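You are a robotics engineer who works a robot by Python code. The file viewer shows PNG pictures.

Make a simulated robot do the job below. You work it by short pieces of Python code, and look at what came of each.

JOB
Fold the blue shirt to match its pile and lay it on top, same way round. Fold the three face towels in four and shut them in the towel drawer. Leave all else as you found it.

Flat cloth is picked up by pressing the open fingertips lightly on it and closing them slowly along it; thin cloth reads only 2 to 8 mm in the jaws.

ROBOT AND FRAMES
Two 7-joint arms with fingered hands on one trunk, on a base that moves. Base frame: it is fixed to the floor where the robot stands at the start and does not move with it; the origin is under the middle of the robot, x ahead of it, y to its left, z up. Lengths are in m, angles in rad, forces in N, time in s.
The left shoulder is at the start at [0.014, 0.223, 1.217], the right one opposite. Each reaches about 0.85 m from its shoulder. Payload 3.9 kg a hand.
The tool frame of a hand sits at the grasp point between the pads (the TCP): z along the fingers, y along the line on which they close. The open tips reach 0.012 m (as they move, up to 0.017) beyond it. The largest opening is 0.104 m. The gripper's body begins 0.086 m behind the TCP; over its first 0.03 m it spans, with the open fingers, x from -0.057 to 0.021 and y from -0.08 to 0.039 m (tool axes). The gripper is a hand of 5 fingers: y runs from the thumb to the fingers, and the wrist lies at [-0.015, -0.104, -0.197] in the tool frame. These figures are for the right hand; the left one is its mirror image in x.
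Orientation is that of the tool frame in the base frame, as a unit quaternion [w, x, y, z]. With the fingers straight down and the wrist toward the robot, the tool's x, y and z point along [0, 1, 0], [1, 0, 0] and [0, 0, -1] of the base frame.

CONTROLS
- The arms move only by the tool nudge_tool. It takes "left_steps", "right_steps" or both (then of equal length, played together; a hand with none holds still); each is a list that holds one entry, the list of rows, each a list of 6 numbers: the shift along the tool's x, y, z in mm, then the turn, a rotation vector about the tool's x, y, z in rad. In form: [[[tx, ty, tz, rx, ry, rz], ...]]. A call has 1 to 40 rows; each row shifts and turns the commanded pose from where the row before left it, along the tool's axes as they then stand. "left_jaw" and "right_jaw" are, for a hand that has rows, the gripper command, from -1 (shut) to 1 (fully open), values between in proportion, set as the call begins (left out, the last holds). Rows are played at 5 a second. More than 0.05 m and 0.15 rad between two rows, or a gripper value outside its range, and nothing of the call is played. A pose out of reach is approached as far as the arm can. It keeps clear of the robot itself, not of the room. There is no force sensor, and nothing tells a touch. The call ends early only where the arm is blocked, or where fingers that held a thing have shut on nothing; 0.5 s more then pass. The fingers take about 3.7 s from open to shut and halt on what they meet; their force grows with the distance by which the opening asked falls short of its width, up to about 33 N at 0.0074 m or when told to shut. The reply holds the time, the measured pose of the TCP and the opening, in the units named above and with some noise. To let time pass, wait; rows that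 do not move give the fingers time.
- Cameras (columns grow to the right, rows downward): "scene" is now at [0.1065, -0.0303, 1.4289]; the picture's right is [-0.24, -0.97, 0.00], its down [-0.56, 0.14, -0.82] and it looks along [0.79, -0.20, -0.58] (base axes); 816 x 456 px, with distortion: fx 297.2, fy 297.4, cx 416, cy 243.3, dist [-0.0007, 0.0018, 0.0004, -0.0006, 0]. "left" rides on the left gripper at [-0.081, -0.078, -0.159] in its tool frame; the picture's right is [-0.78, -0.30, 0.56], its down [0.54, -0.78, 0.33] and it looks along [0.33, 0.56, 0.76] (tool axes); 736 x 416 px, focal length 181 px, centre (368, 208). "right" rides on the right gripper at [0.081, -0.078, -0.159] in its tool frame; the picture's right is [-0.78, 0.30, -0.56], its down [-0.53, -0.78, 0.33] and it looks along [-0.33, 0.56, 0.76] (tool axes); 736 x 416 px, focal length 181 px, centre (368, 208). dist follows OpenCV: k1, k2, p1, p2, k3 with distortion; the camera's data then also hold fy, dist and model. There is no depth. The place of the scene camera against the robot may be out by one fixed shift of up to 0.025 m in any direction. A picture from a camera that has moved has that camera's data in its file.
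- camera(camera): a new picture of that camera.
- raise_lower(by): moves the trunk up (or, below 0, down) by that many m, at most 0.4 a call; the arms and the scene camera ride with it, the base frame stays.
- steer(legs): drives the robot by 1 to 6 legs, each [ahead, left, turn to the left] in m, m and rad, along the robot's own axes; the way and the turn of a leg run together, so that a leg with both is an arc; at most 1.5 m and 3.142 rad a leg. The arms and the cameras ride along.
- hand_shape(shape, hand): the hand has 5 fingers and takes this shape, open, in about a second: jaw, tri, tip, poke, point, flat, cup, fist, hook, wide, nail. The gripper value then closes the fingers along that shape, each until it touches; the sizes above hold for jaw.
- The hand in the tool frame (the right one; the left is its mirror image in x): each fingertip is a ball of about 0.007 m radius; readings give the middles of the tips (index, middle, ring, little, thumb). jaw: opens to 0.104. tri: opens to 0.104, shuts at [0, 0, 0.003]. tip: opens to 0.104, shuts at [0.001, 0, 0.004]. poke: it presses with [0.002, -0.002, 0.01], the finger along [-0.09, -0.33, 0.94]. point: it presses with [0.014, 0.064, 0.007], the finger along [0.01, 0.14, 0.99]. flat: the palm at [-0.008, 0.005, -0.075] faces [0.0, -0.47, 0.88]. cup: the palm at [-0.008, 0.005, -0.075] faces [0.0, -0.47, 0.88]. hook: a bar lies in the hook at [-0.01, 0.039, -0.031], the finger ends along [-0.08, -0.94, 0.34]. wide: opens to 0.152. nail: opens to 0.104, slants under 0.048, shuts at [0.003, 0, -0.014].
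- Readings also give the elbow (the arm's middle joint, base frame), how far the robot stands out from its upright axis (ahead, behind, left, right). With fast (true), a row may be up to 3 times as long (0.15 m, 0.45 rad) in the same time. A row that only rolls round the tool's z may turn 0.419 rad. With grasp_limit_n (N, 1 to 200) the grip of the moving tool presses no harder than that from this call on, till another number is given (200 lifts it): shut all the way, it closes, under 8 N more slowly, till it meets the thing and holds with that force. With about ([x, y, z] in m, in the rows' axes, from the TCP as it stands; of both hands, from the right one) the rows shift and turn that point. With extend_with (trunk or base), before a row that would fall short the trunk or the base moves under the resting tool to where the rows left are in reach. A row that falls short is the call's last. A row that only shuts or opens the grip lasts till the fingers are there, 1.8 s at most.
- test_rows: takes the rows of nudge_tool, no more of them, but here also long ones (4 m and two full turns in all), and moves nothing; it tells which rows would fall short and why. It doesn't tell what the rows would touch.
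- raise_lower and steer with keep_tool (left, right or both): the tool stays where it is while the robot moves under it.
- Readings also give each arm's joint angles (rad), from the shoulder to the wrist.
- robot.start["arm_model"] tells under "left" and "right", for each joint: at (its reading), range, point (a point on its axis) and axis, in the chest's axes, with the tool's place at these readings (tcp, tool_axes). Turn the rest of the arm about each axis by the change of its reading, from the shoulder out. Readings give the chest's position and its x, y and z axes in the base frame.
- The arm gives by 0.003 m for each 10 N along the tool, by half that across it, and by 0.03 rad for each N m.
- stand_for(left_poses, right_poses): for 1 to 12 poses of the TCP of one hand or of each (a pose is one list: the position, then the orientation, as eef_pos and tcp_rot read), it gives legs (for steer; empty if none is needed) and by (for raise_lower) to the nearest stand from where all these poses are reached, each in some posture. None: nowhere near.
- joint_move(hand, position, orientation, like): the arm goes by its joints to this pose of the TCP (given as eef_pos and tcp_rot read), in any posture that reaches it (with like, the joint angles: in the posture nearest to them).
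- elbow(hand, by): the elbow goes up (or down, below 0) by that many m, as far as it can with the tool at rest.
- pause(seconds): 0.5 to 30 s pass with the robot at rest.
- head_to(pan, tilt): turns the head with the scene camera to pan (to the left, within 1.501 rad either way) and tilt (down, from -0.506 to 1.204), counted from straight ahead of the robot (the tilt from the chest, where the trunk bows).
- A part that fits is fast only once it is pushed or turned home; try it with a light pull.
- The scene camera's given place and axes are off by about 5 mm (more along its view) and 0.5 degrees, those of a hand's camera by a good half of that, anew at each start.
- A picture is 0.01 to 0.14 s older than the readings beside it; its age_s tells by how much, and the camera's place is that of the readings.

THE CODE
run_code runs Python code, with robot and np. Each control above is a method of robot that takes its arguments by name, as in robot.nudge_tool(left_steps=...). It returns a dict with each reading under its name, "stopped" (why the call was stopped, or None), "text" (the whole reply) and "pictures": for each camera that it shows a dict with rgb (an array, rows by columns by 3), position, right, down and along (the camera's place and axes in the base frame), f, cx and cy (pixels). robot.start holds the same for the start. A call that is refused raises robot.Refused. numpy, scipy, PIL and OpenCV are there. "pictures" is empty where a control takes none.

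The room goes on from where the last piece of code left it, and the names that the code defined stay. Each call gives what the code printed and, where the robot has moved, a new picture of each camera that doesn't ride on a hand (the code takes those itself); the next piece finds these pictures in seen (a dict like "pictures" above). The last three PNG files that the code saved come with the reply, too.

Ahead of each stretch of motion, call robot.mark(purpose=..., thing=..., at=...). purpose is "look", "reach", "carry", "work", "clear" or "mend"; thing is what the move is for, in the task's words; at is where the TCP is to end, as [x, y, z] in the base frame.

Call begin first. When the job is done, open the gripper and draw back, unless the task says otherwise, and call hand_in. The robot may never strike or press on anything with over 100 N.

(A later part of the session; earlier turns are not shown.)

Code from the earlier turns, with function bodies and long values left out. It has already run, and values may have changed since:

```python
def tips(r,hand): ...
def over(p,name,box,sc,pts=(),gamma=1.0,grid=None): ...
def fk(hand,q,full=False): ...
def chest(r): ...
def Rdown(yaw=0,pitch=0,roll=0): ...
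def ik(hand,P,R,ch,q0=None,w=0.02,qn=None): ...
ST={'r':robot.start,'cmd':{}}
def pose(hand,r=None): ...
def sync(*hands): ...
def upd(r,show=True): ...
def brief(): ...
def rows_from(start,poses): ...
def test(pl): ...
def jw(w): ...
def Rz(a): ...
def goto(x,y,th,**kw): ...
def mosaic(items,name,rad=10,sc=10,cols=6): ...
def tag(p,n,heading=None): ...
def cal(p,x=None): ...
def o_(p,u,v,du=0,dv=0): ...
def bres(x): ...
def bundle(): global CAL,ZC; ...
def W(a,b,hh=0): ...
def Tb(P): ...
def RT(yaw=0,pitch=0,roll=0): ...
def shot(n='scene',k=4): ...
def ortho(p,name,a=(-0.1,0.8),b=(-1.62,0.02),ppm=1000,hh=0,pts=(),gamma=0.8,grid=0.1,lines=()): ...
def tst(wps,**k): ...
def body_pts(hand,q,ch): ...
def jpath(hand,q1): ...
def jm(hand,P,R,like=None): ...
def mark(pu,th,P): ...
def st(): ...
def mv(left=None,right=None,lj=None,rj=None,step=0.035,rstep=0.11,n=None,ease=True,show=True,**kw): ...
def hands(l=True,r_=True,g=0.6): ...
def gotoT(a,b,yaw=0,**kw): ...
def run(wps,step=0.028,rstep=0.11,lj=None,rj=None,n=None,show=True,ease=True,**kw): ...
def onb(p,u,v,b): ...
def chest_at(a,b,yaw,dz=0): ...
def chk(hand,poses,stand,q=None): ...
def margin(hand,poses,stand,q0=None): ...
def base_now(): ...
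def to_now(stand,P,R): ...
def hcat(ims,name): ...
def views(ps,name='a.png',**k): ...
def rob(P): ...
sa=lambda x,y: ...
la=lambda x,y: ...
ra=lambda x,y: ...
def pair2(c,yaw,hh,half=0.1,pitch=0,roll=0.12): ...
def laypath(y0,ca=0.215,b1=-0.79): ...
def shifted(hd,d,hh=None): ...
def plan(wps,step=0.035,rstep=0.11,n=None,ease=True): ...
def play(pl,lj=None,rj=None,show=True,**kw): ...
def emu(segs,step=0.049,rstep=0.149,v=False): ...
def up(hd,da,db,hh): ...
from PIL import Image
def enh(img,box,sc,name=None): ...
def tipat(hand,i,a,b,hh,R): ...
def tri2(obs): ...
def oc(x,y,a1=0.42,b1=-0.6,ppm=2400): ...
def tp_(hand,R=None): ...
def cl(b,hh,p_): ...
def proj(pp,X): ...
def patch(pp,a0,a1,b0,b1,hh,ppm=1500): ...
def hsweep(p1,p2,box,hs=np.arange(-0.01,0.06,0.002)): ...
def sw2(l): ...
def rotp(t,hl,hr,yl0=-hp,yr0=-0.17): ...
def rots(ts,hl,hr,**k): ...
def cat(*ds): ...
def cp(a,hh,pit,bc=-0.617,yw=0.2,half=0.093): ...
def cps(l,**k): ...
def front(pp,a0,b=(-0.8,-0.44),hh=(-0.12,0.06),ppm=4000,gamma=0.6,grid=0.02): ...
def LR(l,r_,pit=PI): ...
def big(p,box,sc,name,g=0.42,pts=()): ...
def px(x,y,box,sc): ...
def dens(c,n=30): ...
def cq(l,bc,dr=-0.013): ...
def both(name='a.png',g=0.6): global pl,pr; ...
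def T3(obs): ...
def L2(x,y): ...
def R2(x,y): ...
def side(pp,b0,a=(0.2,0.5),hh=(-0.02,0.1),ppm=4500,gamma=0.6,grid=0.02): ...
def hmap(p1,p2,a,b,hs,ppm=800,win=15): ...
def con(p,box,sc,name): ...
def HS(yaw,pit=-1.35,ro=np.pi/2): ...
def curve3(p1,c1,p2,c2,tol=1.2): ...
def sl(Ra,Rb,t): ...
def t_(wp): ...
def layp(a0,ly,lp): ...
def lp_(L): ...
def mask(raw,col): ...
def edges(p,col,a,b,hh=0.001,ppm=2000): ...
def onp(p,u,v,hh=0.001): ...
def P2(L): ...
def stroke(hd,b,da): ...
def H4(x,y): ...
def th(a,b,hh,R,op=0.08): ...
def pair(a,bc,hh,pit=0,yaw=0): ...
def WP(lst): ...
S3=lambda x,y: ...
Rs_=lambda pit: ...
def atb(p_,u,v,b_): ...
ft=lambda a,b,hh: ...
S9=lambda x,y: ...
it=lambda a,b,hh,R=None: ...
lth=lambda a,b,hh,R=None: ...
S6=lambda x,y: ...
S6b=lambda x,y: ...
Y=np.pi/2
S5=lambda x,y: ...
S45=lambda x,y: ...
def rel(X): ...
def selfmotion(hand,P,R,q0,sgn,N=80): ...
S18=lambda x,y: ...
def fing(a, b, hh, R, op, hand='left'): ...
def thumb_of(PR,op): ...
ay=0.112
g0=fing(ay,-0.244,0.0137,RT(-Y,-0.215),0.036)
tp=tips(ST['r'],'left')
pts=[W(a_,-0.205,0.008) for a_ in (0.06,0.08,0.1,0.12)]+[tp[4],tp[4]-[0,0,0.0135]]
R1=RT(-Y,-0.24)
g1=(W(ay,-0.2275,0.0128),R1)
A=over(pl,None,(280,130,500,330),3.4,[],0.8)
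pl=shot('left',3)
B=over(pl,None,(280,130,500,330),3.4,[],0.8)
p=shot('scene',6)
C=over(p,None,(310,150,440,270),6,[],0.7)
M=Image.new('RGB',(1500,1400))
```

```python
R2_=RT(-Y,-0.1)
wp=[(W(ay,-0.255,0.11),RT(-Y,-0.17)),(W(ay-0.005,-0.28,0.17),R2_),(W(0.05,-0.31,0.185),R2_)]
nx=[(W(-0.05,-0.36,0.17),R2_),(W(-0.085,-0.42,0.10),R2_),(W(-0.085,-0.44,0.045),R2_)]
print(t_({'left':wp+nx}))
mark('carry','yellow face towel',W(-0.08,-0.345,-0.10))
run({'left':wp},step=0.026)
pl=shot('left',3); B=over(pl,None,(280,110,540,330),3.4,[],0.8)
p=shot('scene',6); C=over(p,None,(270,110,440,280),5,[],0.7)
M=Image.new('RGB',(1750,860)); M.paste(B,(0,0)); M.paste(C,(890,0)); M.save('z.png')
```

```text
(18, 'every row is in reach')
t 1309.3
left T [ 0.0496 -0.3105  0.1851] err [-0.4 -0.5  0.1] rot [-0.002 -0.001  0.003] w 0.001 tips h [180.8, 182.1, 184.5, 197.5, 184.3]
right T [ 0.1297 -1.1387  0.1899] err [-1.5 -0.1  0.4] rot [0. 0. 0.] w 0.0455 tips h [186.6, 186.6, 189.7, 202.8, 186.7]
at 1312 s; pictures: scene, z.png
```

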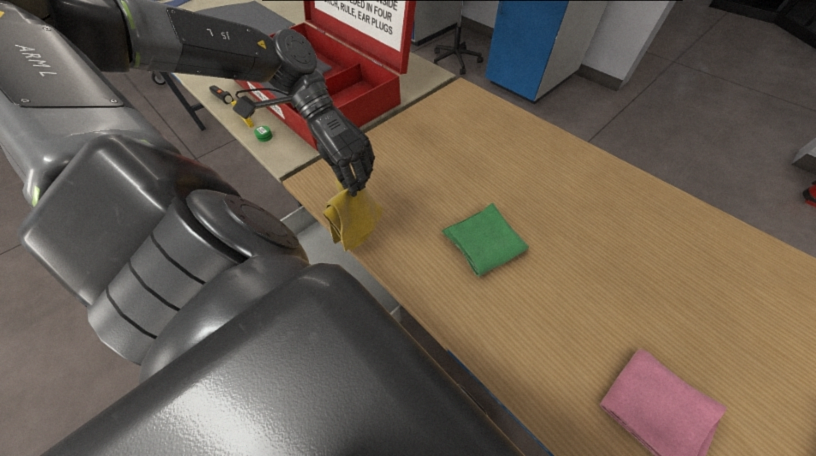

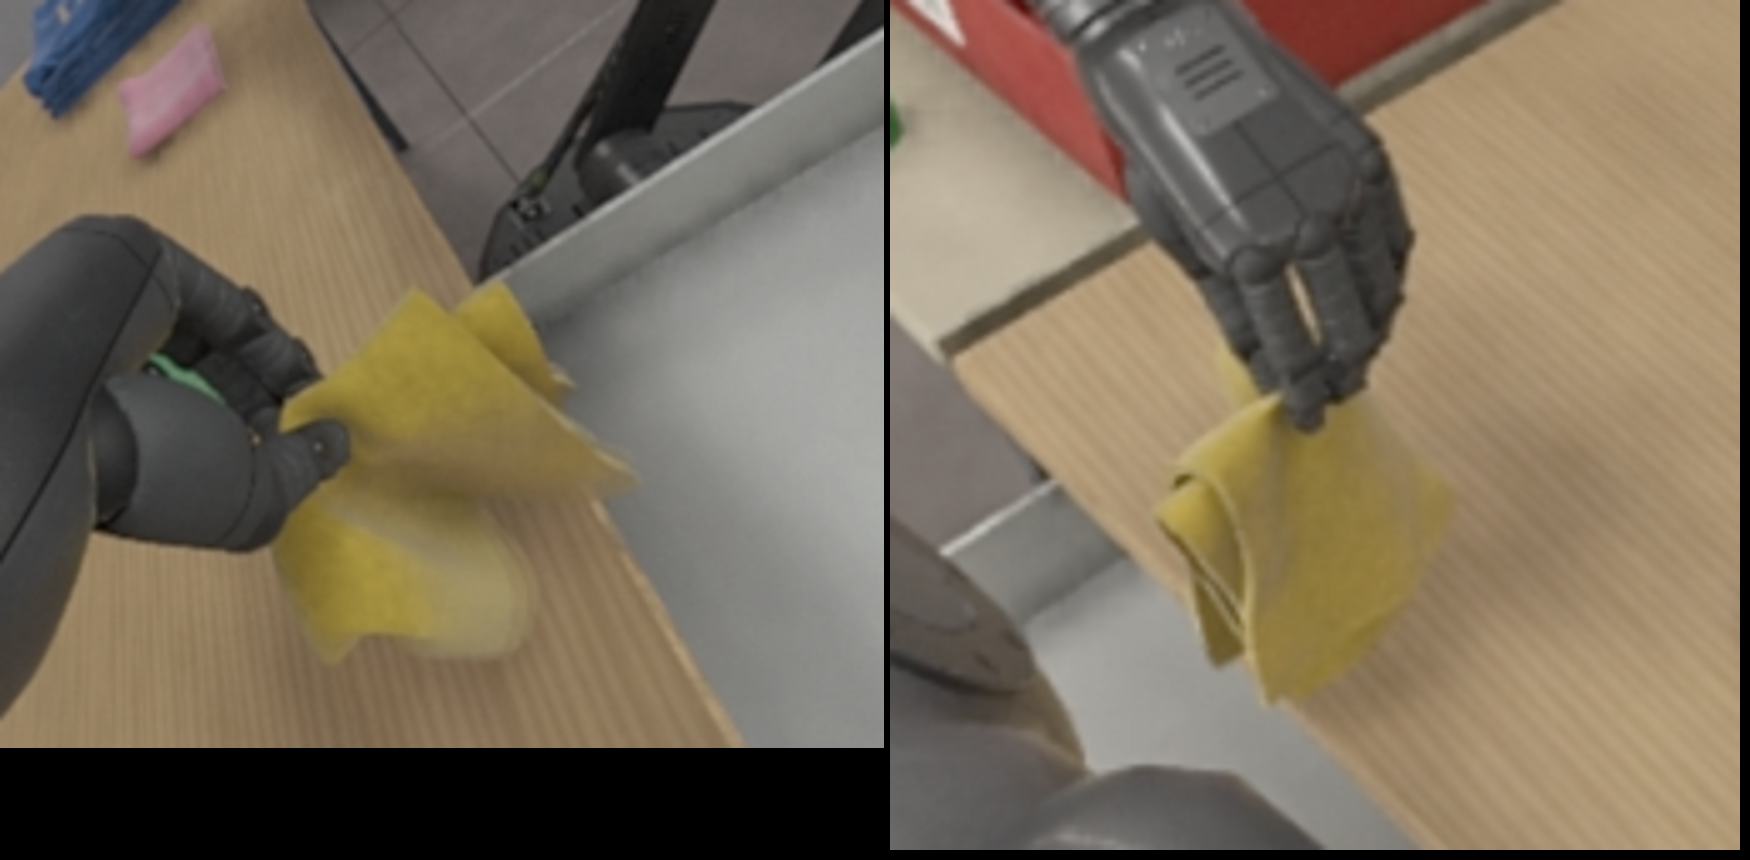

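```python
pl=shot('left',4); p=shot('scene',6)
over(pl,'z.png',(320,160,500,330),7.5,[],0.8,grid=10)
over(p,'s.png',(305,165,400,265),13,[],0.7,grid=10)
print(ST['r']['left_fingertips'])
```

```text
[[-0.0051, 0.0157, 0.0059], [0.01, 0.0069, 0.0037], [0.0281, 0.0022, 0.0009], [0.0426, 0.004, -0.012], [-0.0053, -0.0014, 0.0007]]
at 1312 s; pictures: z.png, s.png
```

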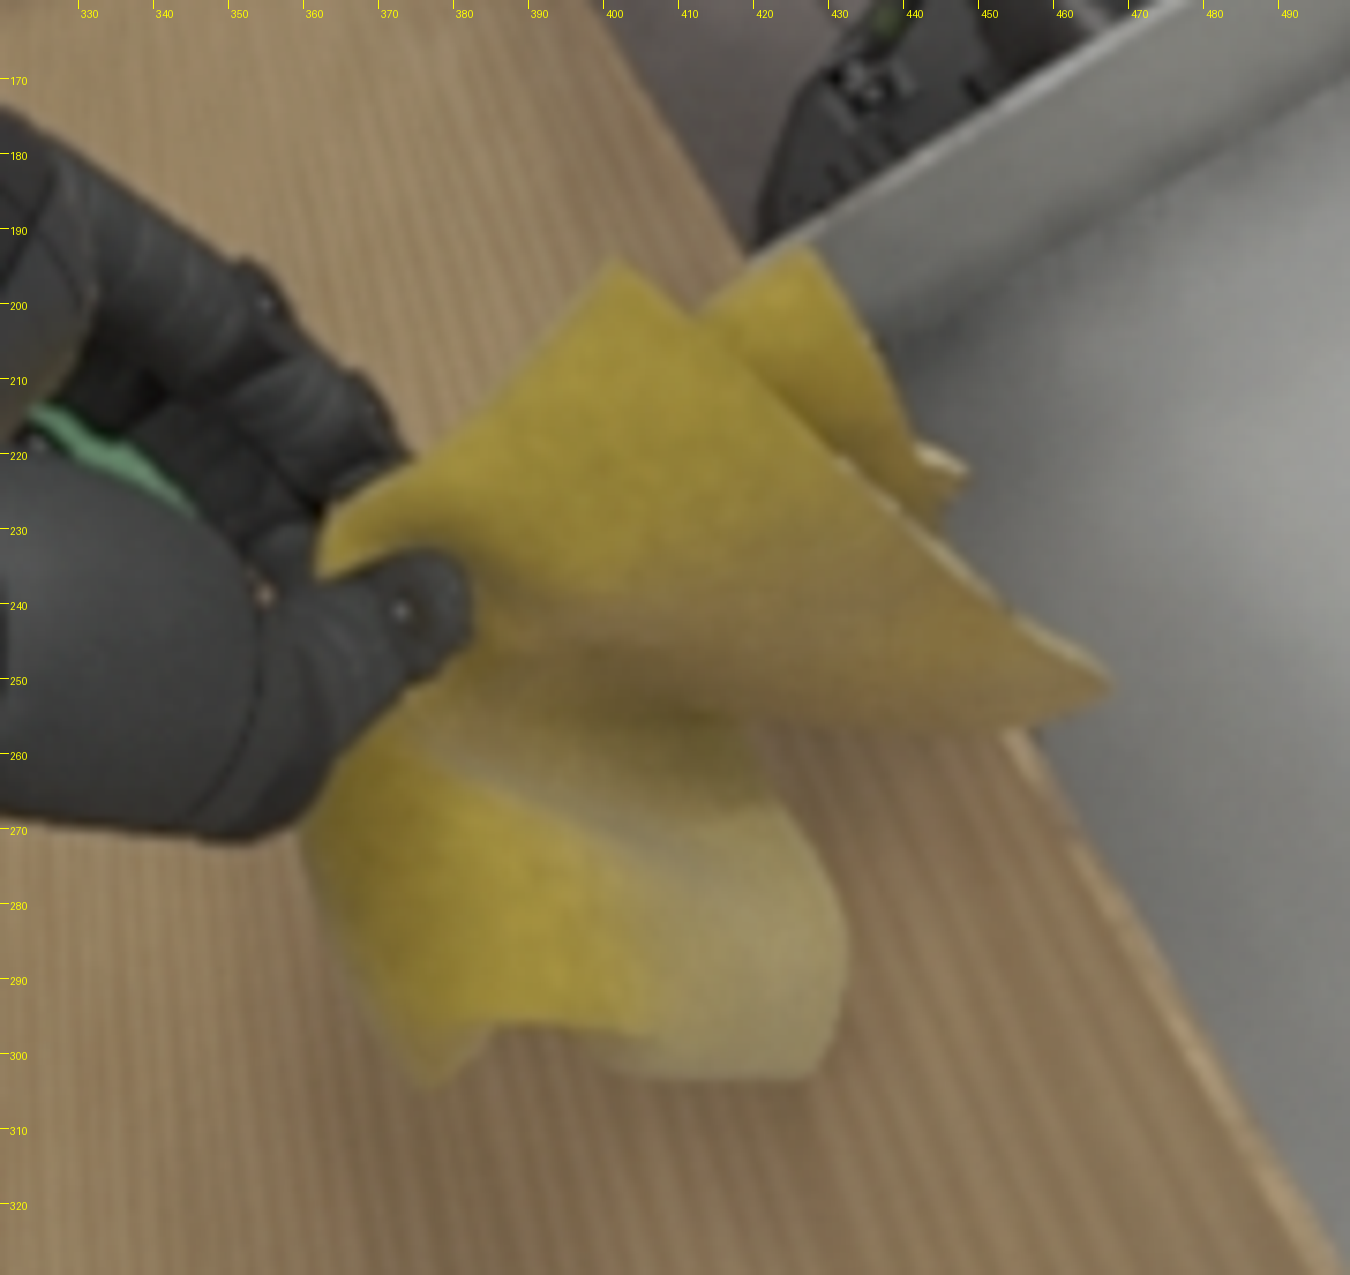

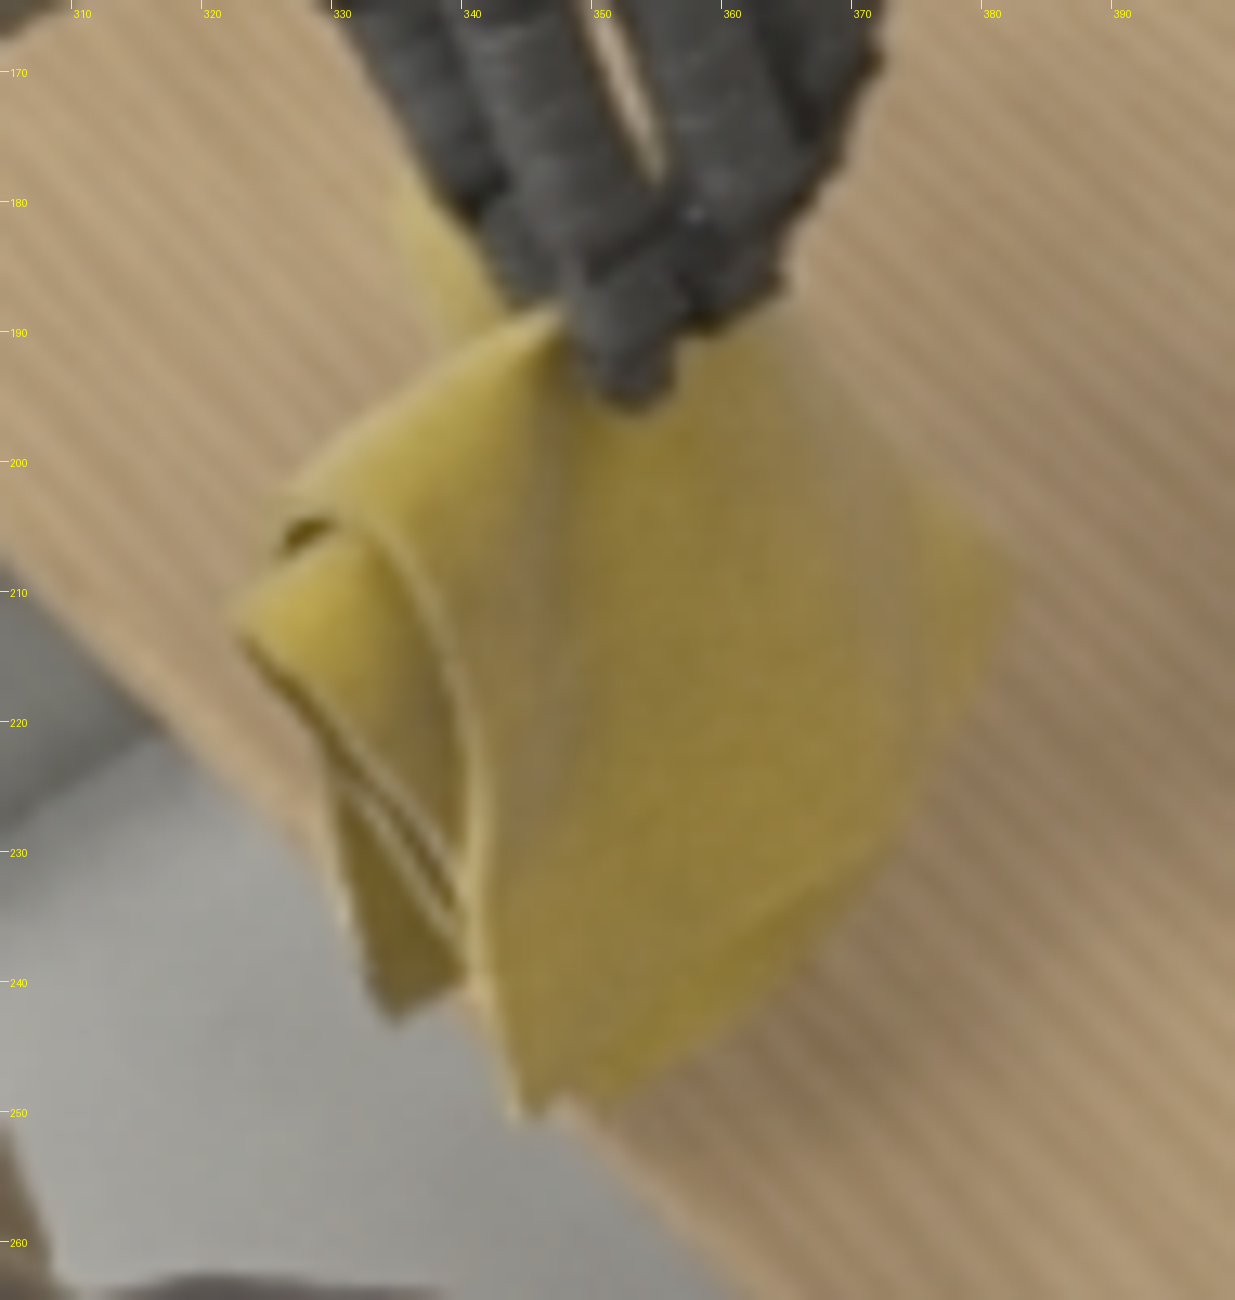

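```python
print('TCP',Tb(pose('left')[0]))
print('upper near corner',T3([(p,344.5,250.5),(pl,448.5,222)]))
print('lower near corner',T3([(p,335,243),(pl,467.5,251)]))
print('spine near',T3([(p,326,203),(pl,402,194)]),T3([(p,322,211),(pl,427,193)]))
print('far flare',T3([(p,335,179),(pl,376,304)]))
for q in [(427,303),(432,285),(420,266)]:
    print(q,[onp(pl,*q,hh).tolist() for hh in (0.02,0.04,0.06)])
print('upper far corner',[onp(p,383,209,hh).tolist() for hh in (0.04,0.06,0.08)])
```

```text
TCP [ 0.0496 -0.3105  0.1851]
upper near corner (array([-0.022, -0.346,  0.059]), [[0.1, -0.1], [0.1, -0.0]])
lower near corner (array([-0.022, -0.302,  0.039]), [[0.0, -0.0], [0.0, -0.0]])
spine near (array([-0.009, -0.328,  0.199]), [[2.0, -1.7], [4.8, -2.0]]) (array([-0.025, -0.325,  0.183]), [[0.6, -0.4], [1.2, -0.5]])
far flare (array([ 0.058, -0.256,  0.171]), [[2.8, -5.0], [11.6, -5.6]])
(427, 303) [[0.0723, -0.2626, 0.02], [0.0658, -0.2596, 0.04], [0.0593, -0.2567, 0.06]]
(432, 285) [[0.053, -0.2833, 0.02], [0.0477, -0.2791, 0.04], [0.0424, -0.2748, 0.06]]
(420, 266) [[0.0585, -0.3183, 0.02], [0.0529, -0.3119, 0.04], [0.0472, -0.3054, 0.06]]
upper far corner [[0.123, -0.3045, 0.04], [0.1139, -0.3182, 0.06], [0.1049, -0.3318, 0.08]]
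at 1312 s; pictures: none, as the robot has not moved
```

```python
R3_=RT(-Y-0.2,-0.45)
wp=[(W(-0.06,-0.36,0.165),RT(-Y-0.08,-0.22)),(W(-0.095,-0.415,0.09),RT(-Y-0.17,-0.38)),(W(-0.097,-0.432,0.038),R3_)]
nx=[(W(-0.095,-0.39,0.0),R3_),(W(-0.085,-0.35,-0.05),R3_),(W(-0.078,-0.34,-0.10),RT(-Y-0.1,-0.3))]
print(t_({'left':wp+nx}))
run({'left':wp},step=0.024)
pl=shot('left',4); p=shot('scene',4)
over(pl,'z.png',(260,100,600,380),4.2,[],0.8,grid=20)
over(p,'s.png',(260,165,440,345),6,[],0.7,grid=10)
```

```text
(18, 'every row is in reach')
t 1315.5
left T [-0.0983 -0.4327  0.038 ] err [-1.3 -0.7 -0. ] rot [ 0.003  0.001 -0.002] w 0.0005 tips h [39.8, 37.6, 38.1, 50.5, 36.5]
right T [ 0.1296 -1.1388  0.1899] err [-1.6 -0.2  0.4] rot [0. 0. 0.] w 0.0455 tips h [186.6, 186.6, 189.7, 202.8, 186.7]
at 1316 s; pictures: scene, z.png, s.png
```

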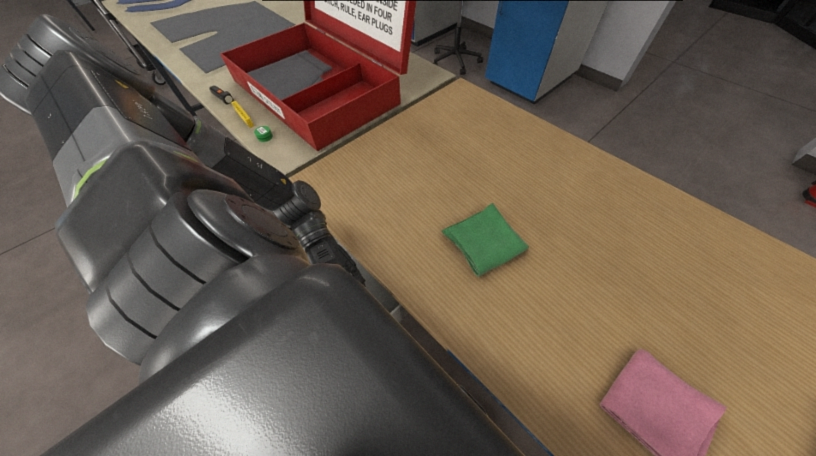

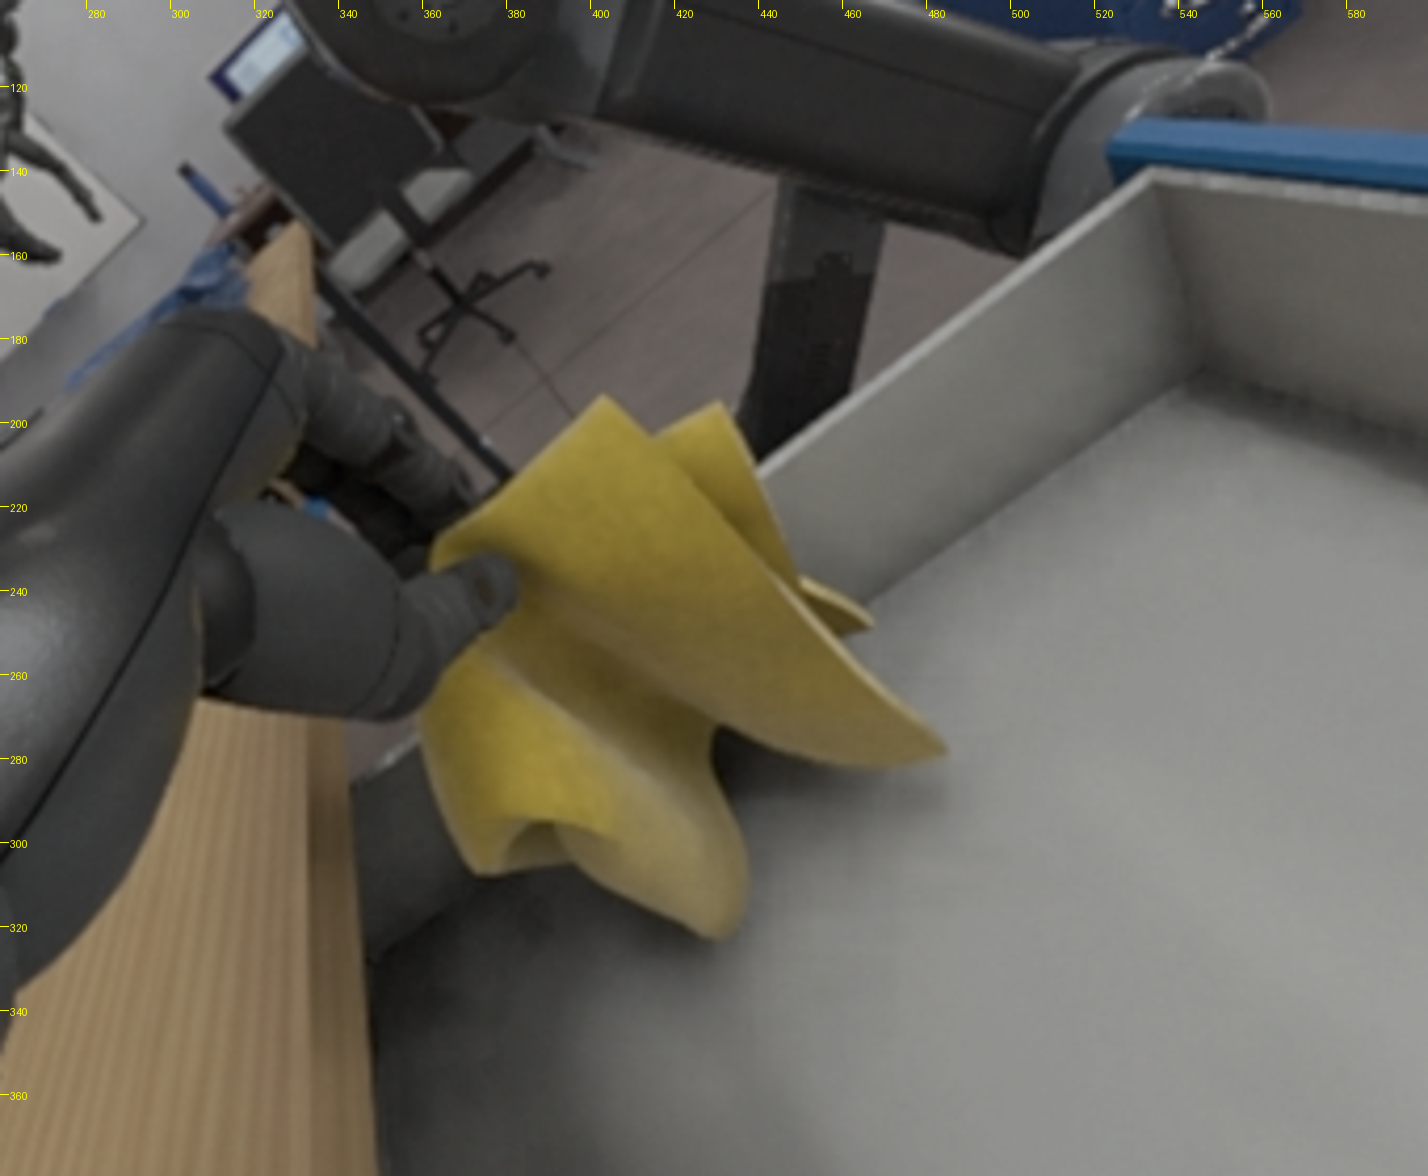

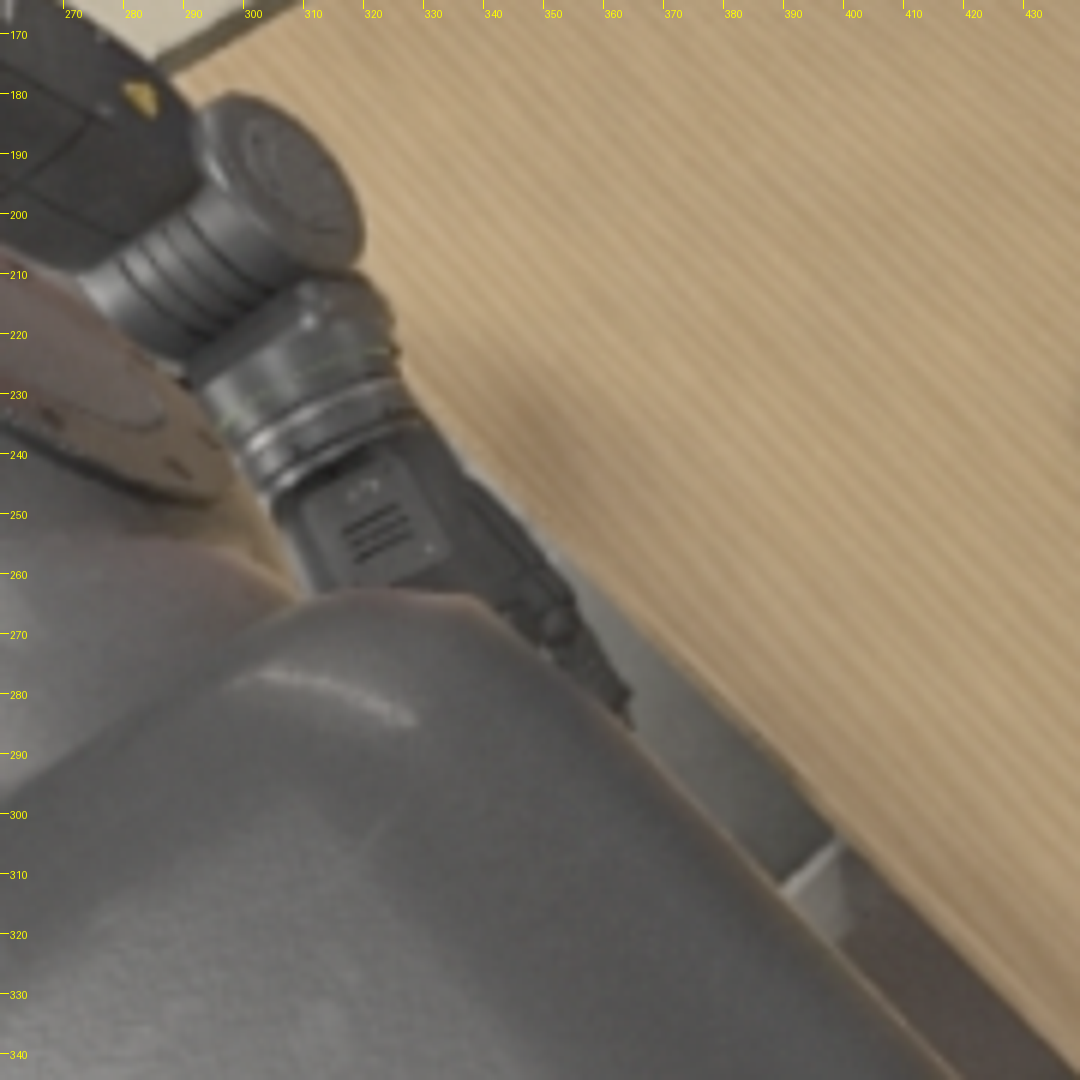

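```python
wp=[(W(-0.097,-0.415,0.018),R3_),(W(-0.096,-0.375,-0.012),R3_)]
run({'left':wp},n=6)
pl=shot('left',4)
over(pl,'z.png',(260,100,600,380),4.2,[],0.8,grid=20)
```

```text
t 1317.9
left T [-0.0965 -0.3749 -0.012 ] err [-0.5  0.1  0. ] rot [ 0.003  0.001 -0.002] w 0.0005 tips h [-10.2, -12.4, -11.9, 0.5, -13.5]
right T [ 0.1296 -1.1387  0.19  ] err [-1.6 -0.1  0.5] rot [0. 0. 0.] w 0.0455 tips h [186.7, 186.7, 189.8, 202.9, 186.8]
at 1318 s; pictures: scene, z.png
```

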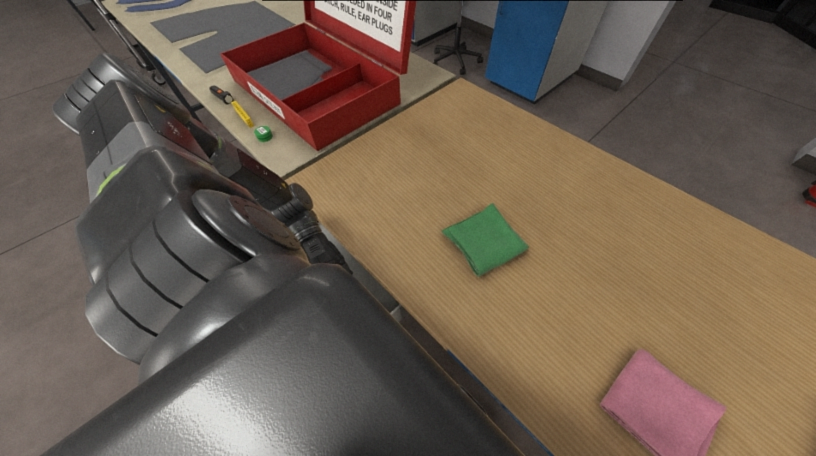

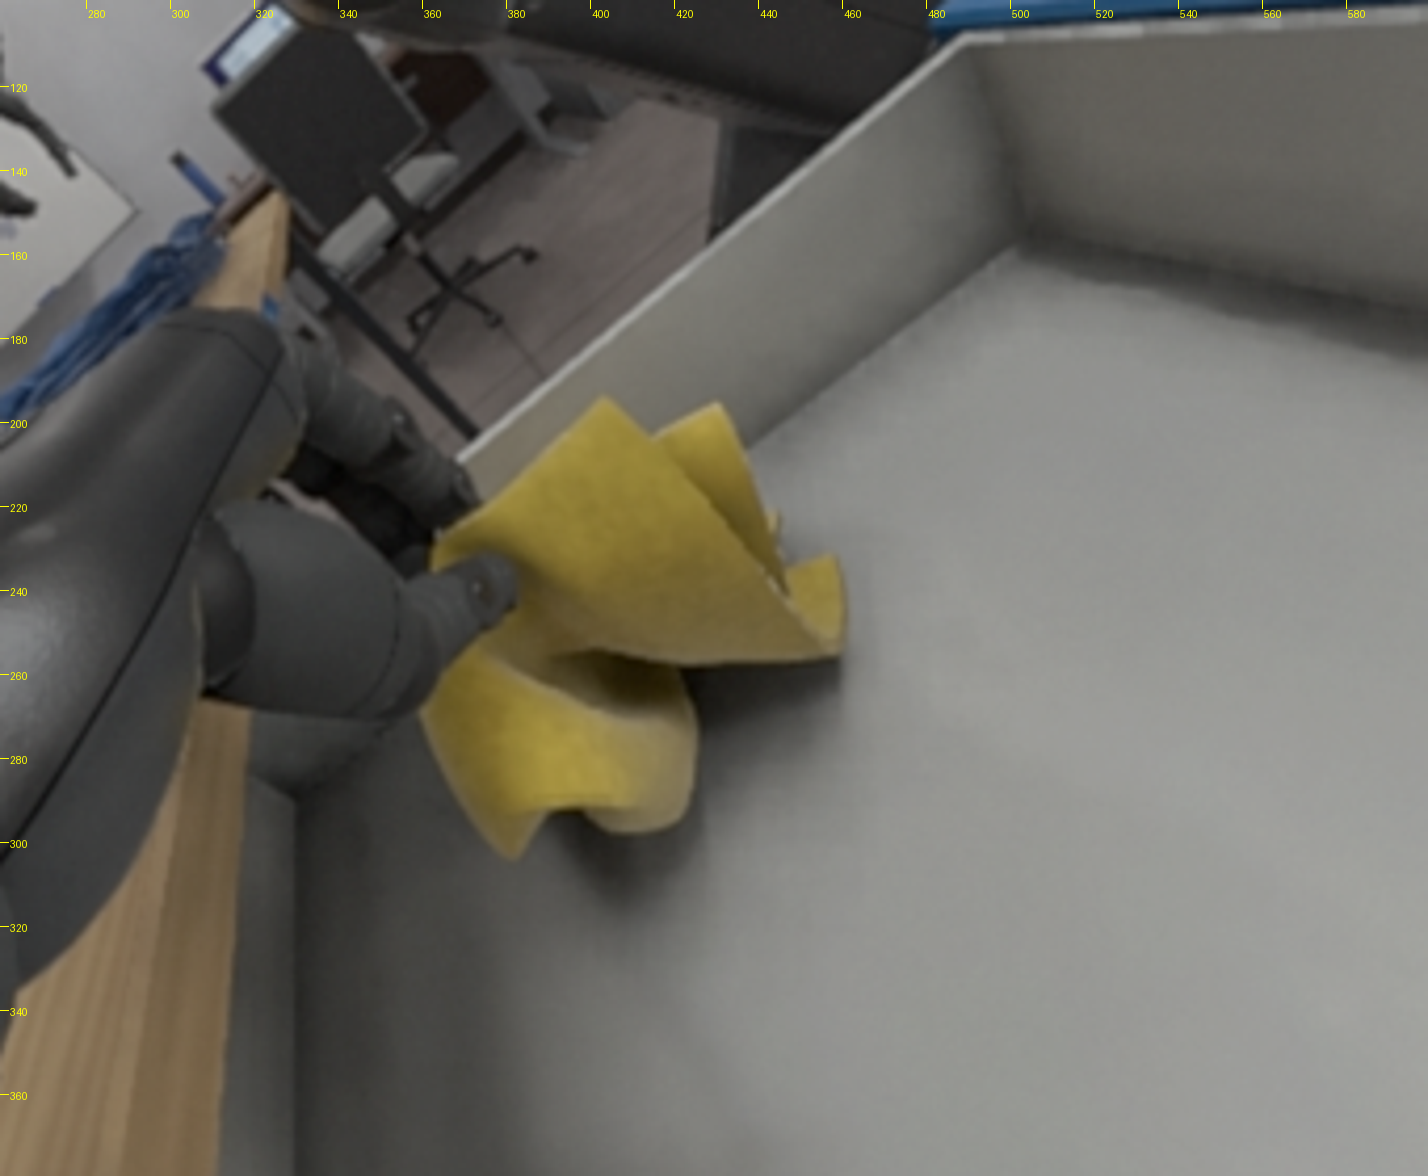

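```python
R4_=RT(-Y-0.04,-0.35)
wp=[(W(-0.094,-0.34,-0.048),RT(-Y-0.12,-0.42)),(W(-0.092,-0.315,-0.083),R4_)]
run({'left':wp},n=7)
pl=shot('left',4)
over(pl,'z.png',(260,100,600,380),4.2,[],0.8,grid=20)
```

```text
t 1320.0
left T [-0.0932 -0.315  -0.0824] err [-1.2 -0.   0.6] rot [ 0.002  0.001 -0.   ] w 0.0005 tips h [-82.3, -83.5, -82.5, -69.8, -84.2]
right T [ 0.1296 -1.1387  0.19  ] err [-1.6 -0.1  0.5] rot [0. 0. 0.] w 0.0455 tips h [186.7, 186.7, 189.8, 202.9, 186.8]
at 1320 s; pictures: scene, z.png
```

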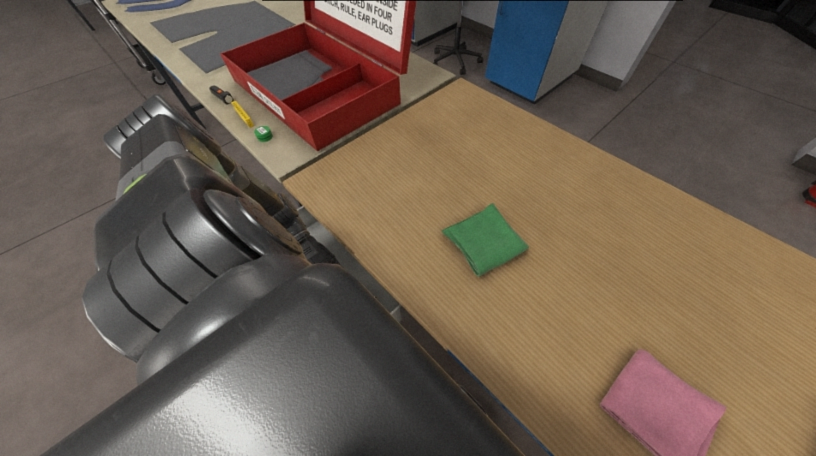

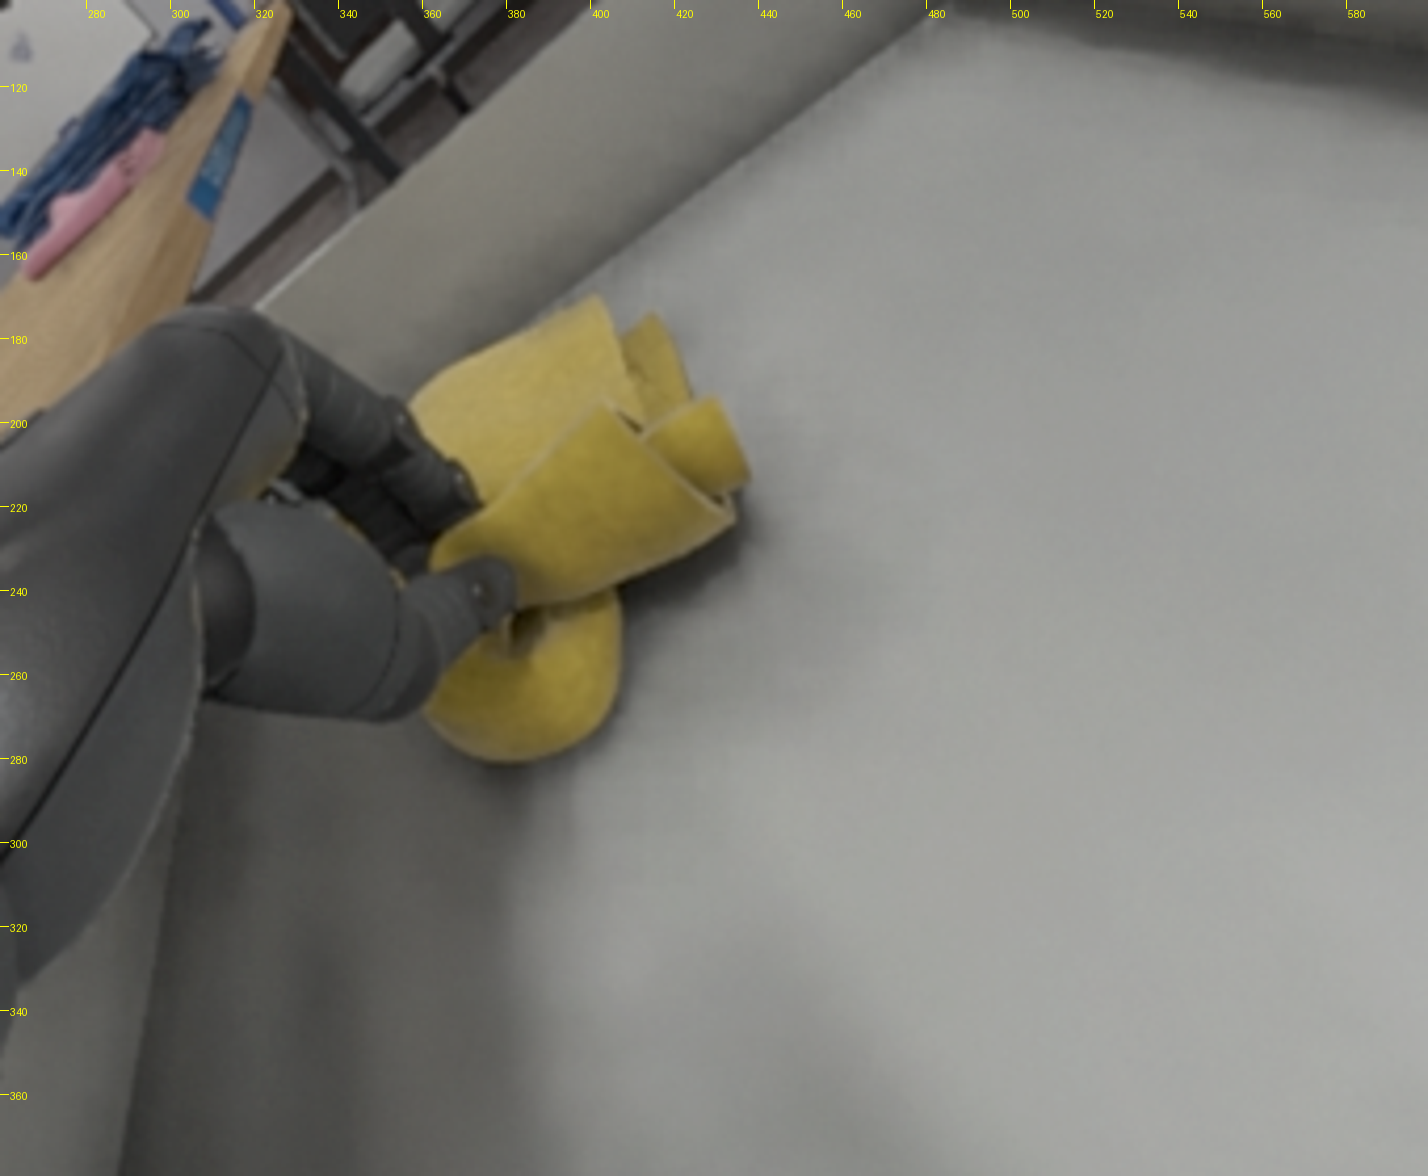

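```python
run({'left':[(W(-0.09,-0.303,-0.093),R4_)]},n=3,show=False)
mark('clear','yellow face towel',W(-0.10,-0.24,0.0))
mv(left=[(W(-0.09,-0.297,-0.086),R4_)],n=7,ease=False,lj=0.04,show=False)
run({'left':[(W(-0.09,-0.268,-0.075),R4_),(W(-0.095,-0.255,-0.04),RT(-Y,-0.25)),(W(-0.10,-0.28,0.03),RT(-Y,-0.1))]},n=8)
pl=shot('left',4); p=shot('scene',4)
over(pl,'z.png',(260,100,600,380),4.2,[],0.8,grid=20)
ortho(pl,'o.png',a=(-0.35,0.1),b=(-0.52,-0.05),ppm=2000,hh=-0.116,grid=0.05)
```

```text
t 1325.2
left T [-0.1001 -0.2803  0.0305] err [-0.1 -0.3  0.5] rot [-0.    -0.003 -0.004] w 0.039 tips h [29.2, 30.0, 33.2, 45.1, 24.6]
right T [ 0.1296 -1.1388  0.1898] err [-1.6 -0.2  0.3] rot [0. 0. 0.] w 0.0455 tips h [186.5, 186.5, 189.6, 202.7, 186.6]
at 1325 s; pictures: scene, z.png, o.png
```

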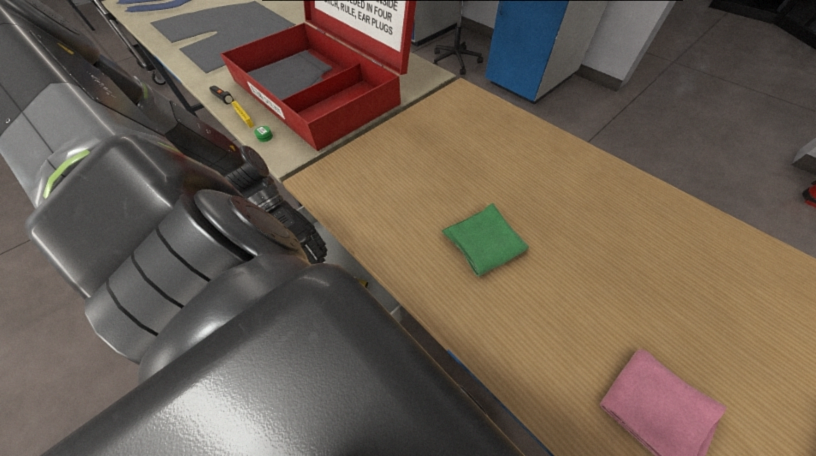

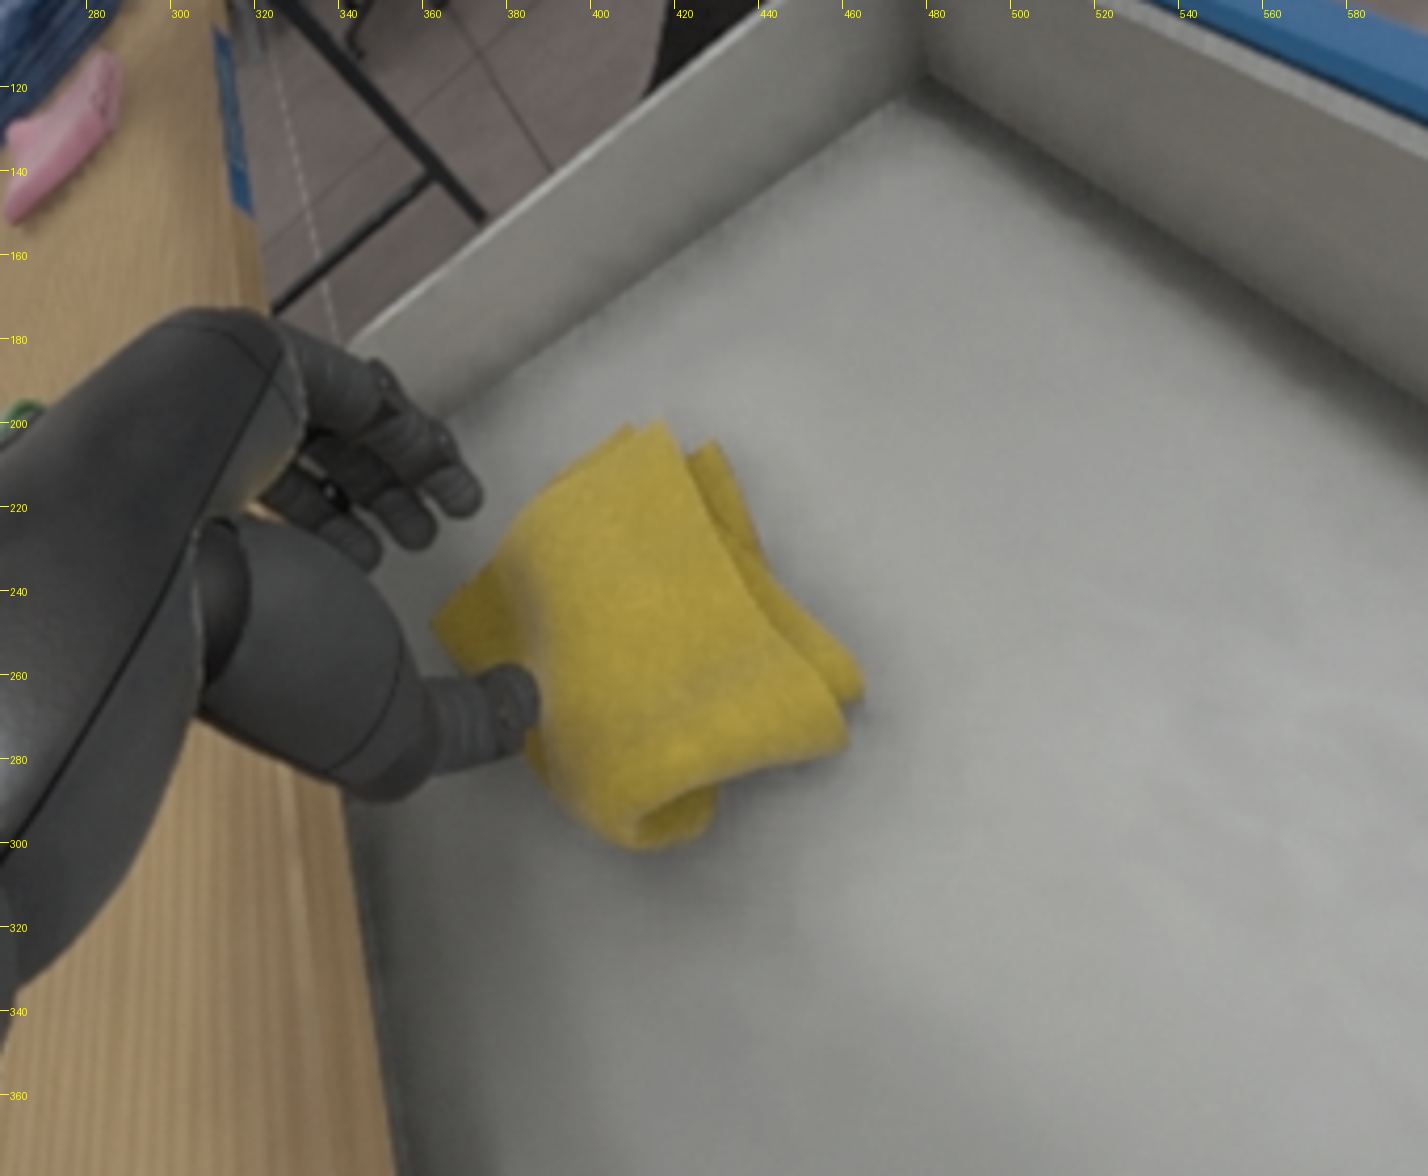

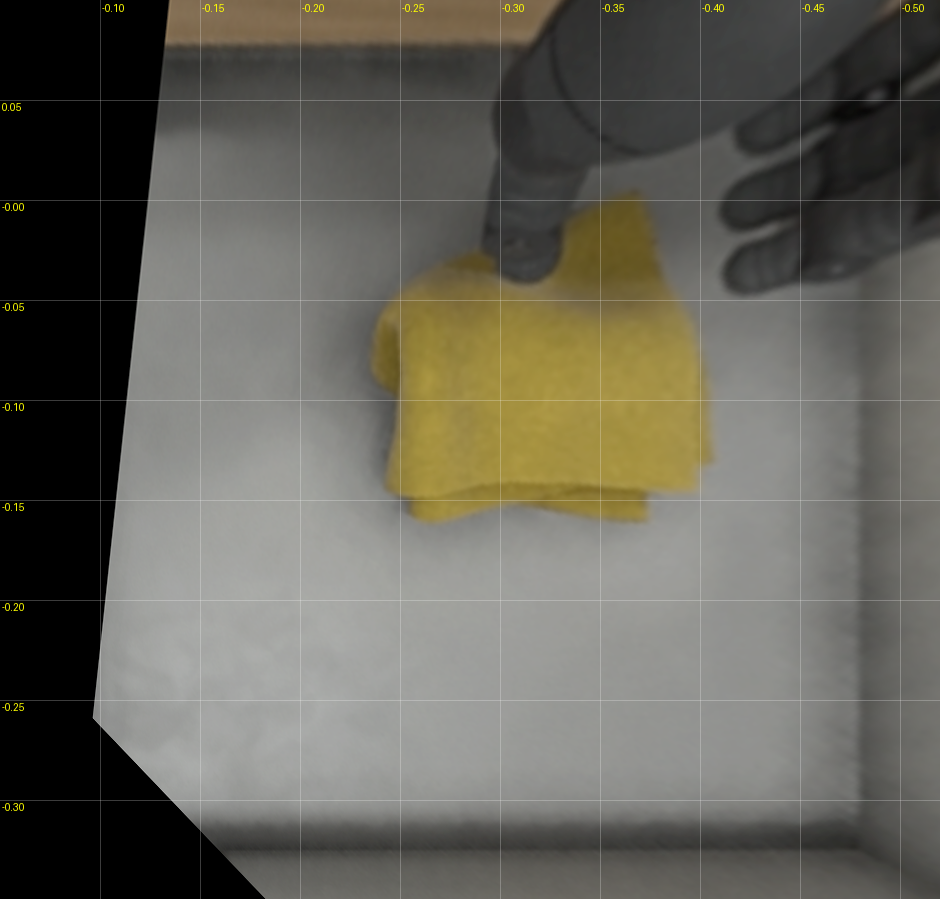

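```python
plA=pl
def thl(a,b,hh,R,op): return (W(a,b,hh)-R@np.array([0,-(op/2+0.0085),0.003]),R)
R5_=RT(-Y+0.05,-0.45)
wp=[thl(-0.09,-0.215,-0.02,RT(-Y+0.03,-0.3),0.05),thl(-0.085,-0.205,-0.075,R5_,0.05)]
print(t_({'left':wp+[thl(-0.08,-0.215,-0.105,R5_,0.05),thl(-0.08,-0.26,-0.105,R5_,0.05)]}))
mark('mend','yellow face towel',wp[-1][0])
run({'left':wp},lj=0.05)
pl=shot('left',4)
over(pl,'z.png',(330,170,490,320),8,[],0.8,grid=10)
over(plA,'s.png',(350,180,490,320),8,[],0.8,grid=10)
```

```text
(9, 'every row is in reach')
t 1326.8
left T [-0.0846 -0.2337 -0.0581] err [-1.   0.1 -0.4] rot [-0.002 -0.003 -0.002] w 0.0489 tips h [-47.7, -47.8, -43.2, -32.6, -75.1]
right T [ 0.1296 -1.1384  0.1901] err [-1.6  0.2  0.6] rot [0. 0. 0.] w 0.0455 tips h [186.8, 186.8, 189.9, 203.0, 186.9]
at 1327 s; pictures: scene, z.png, s.png
```

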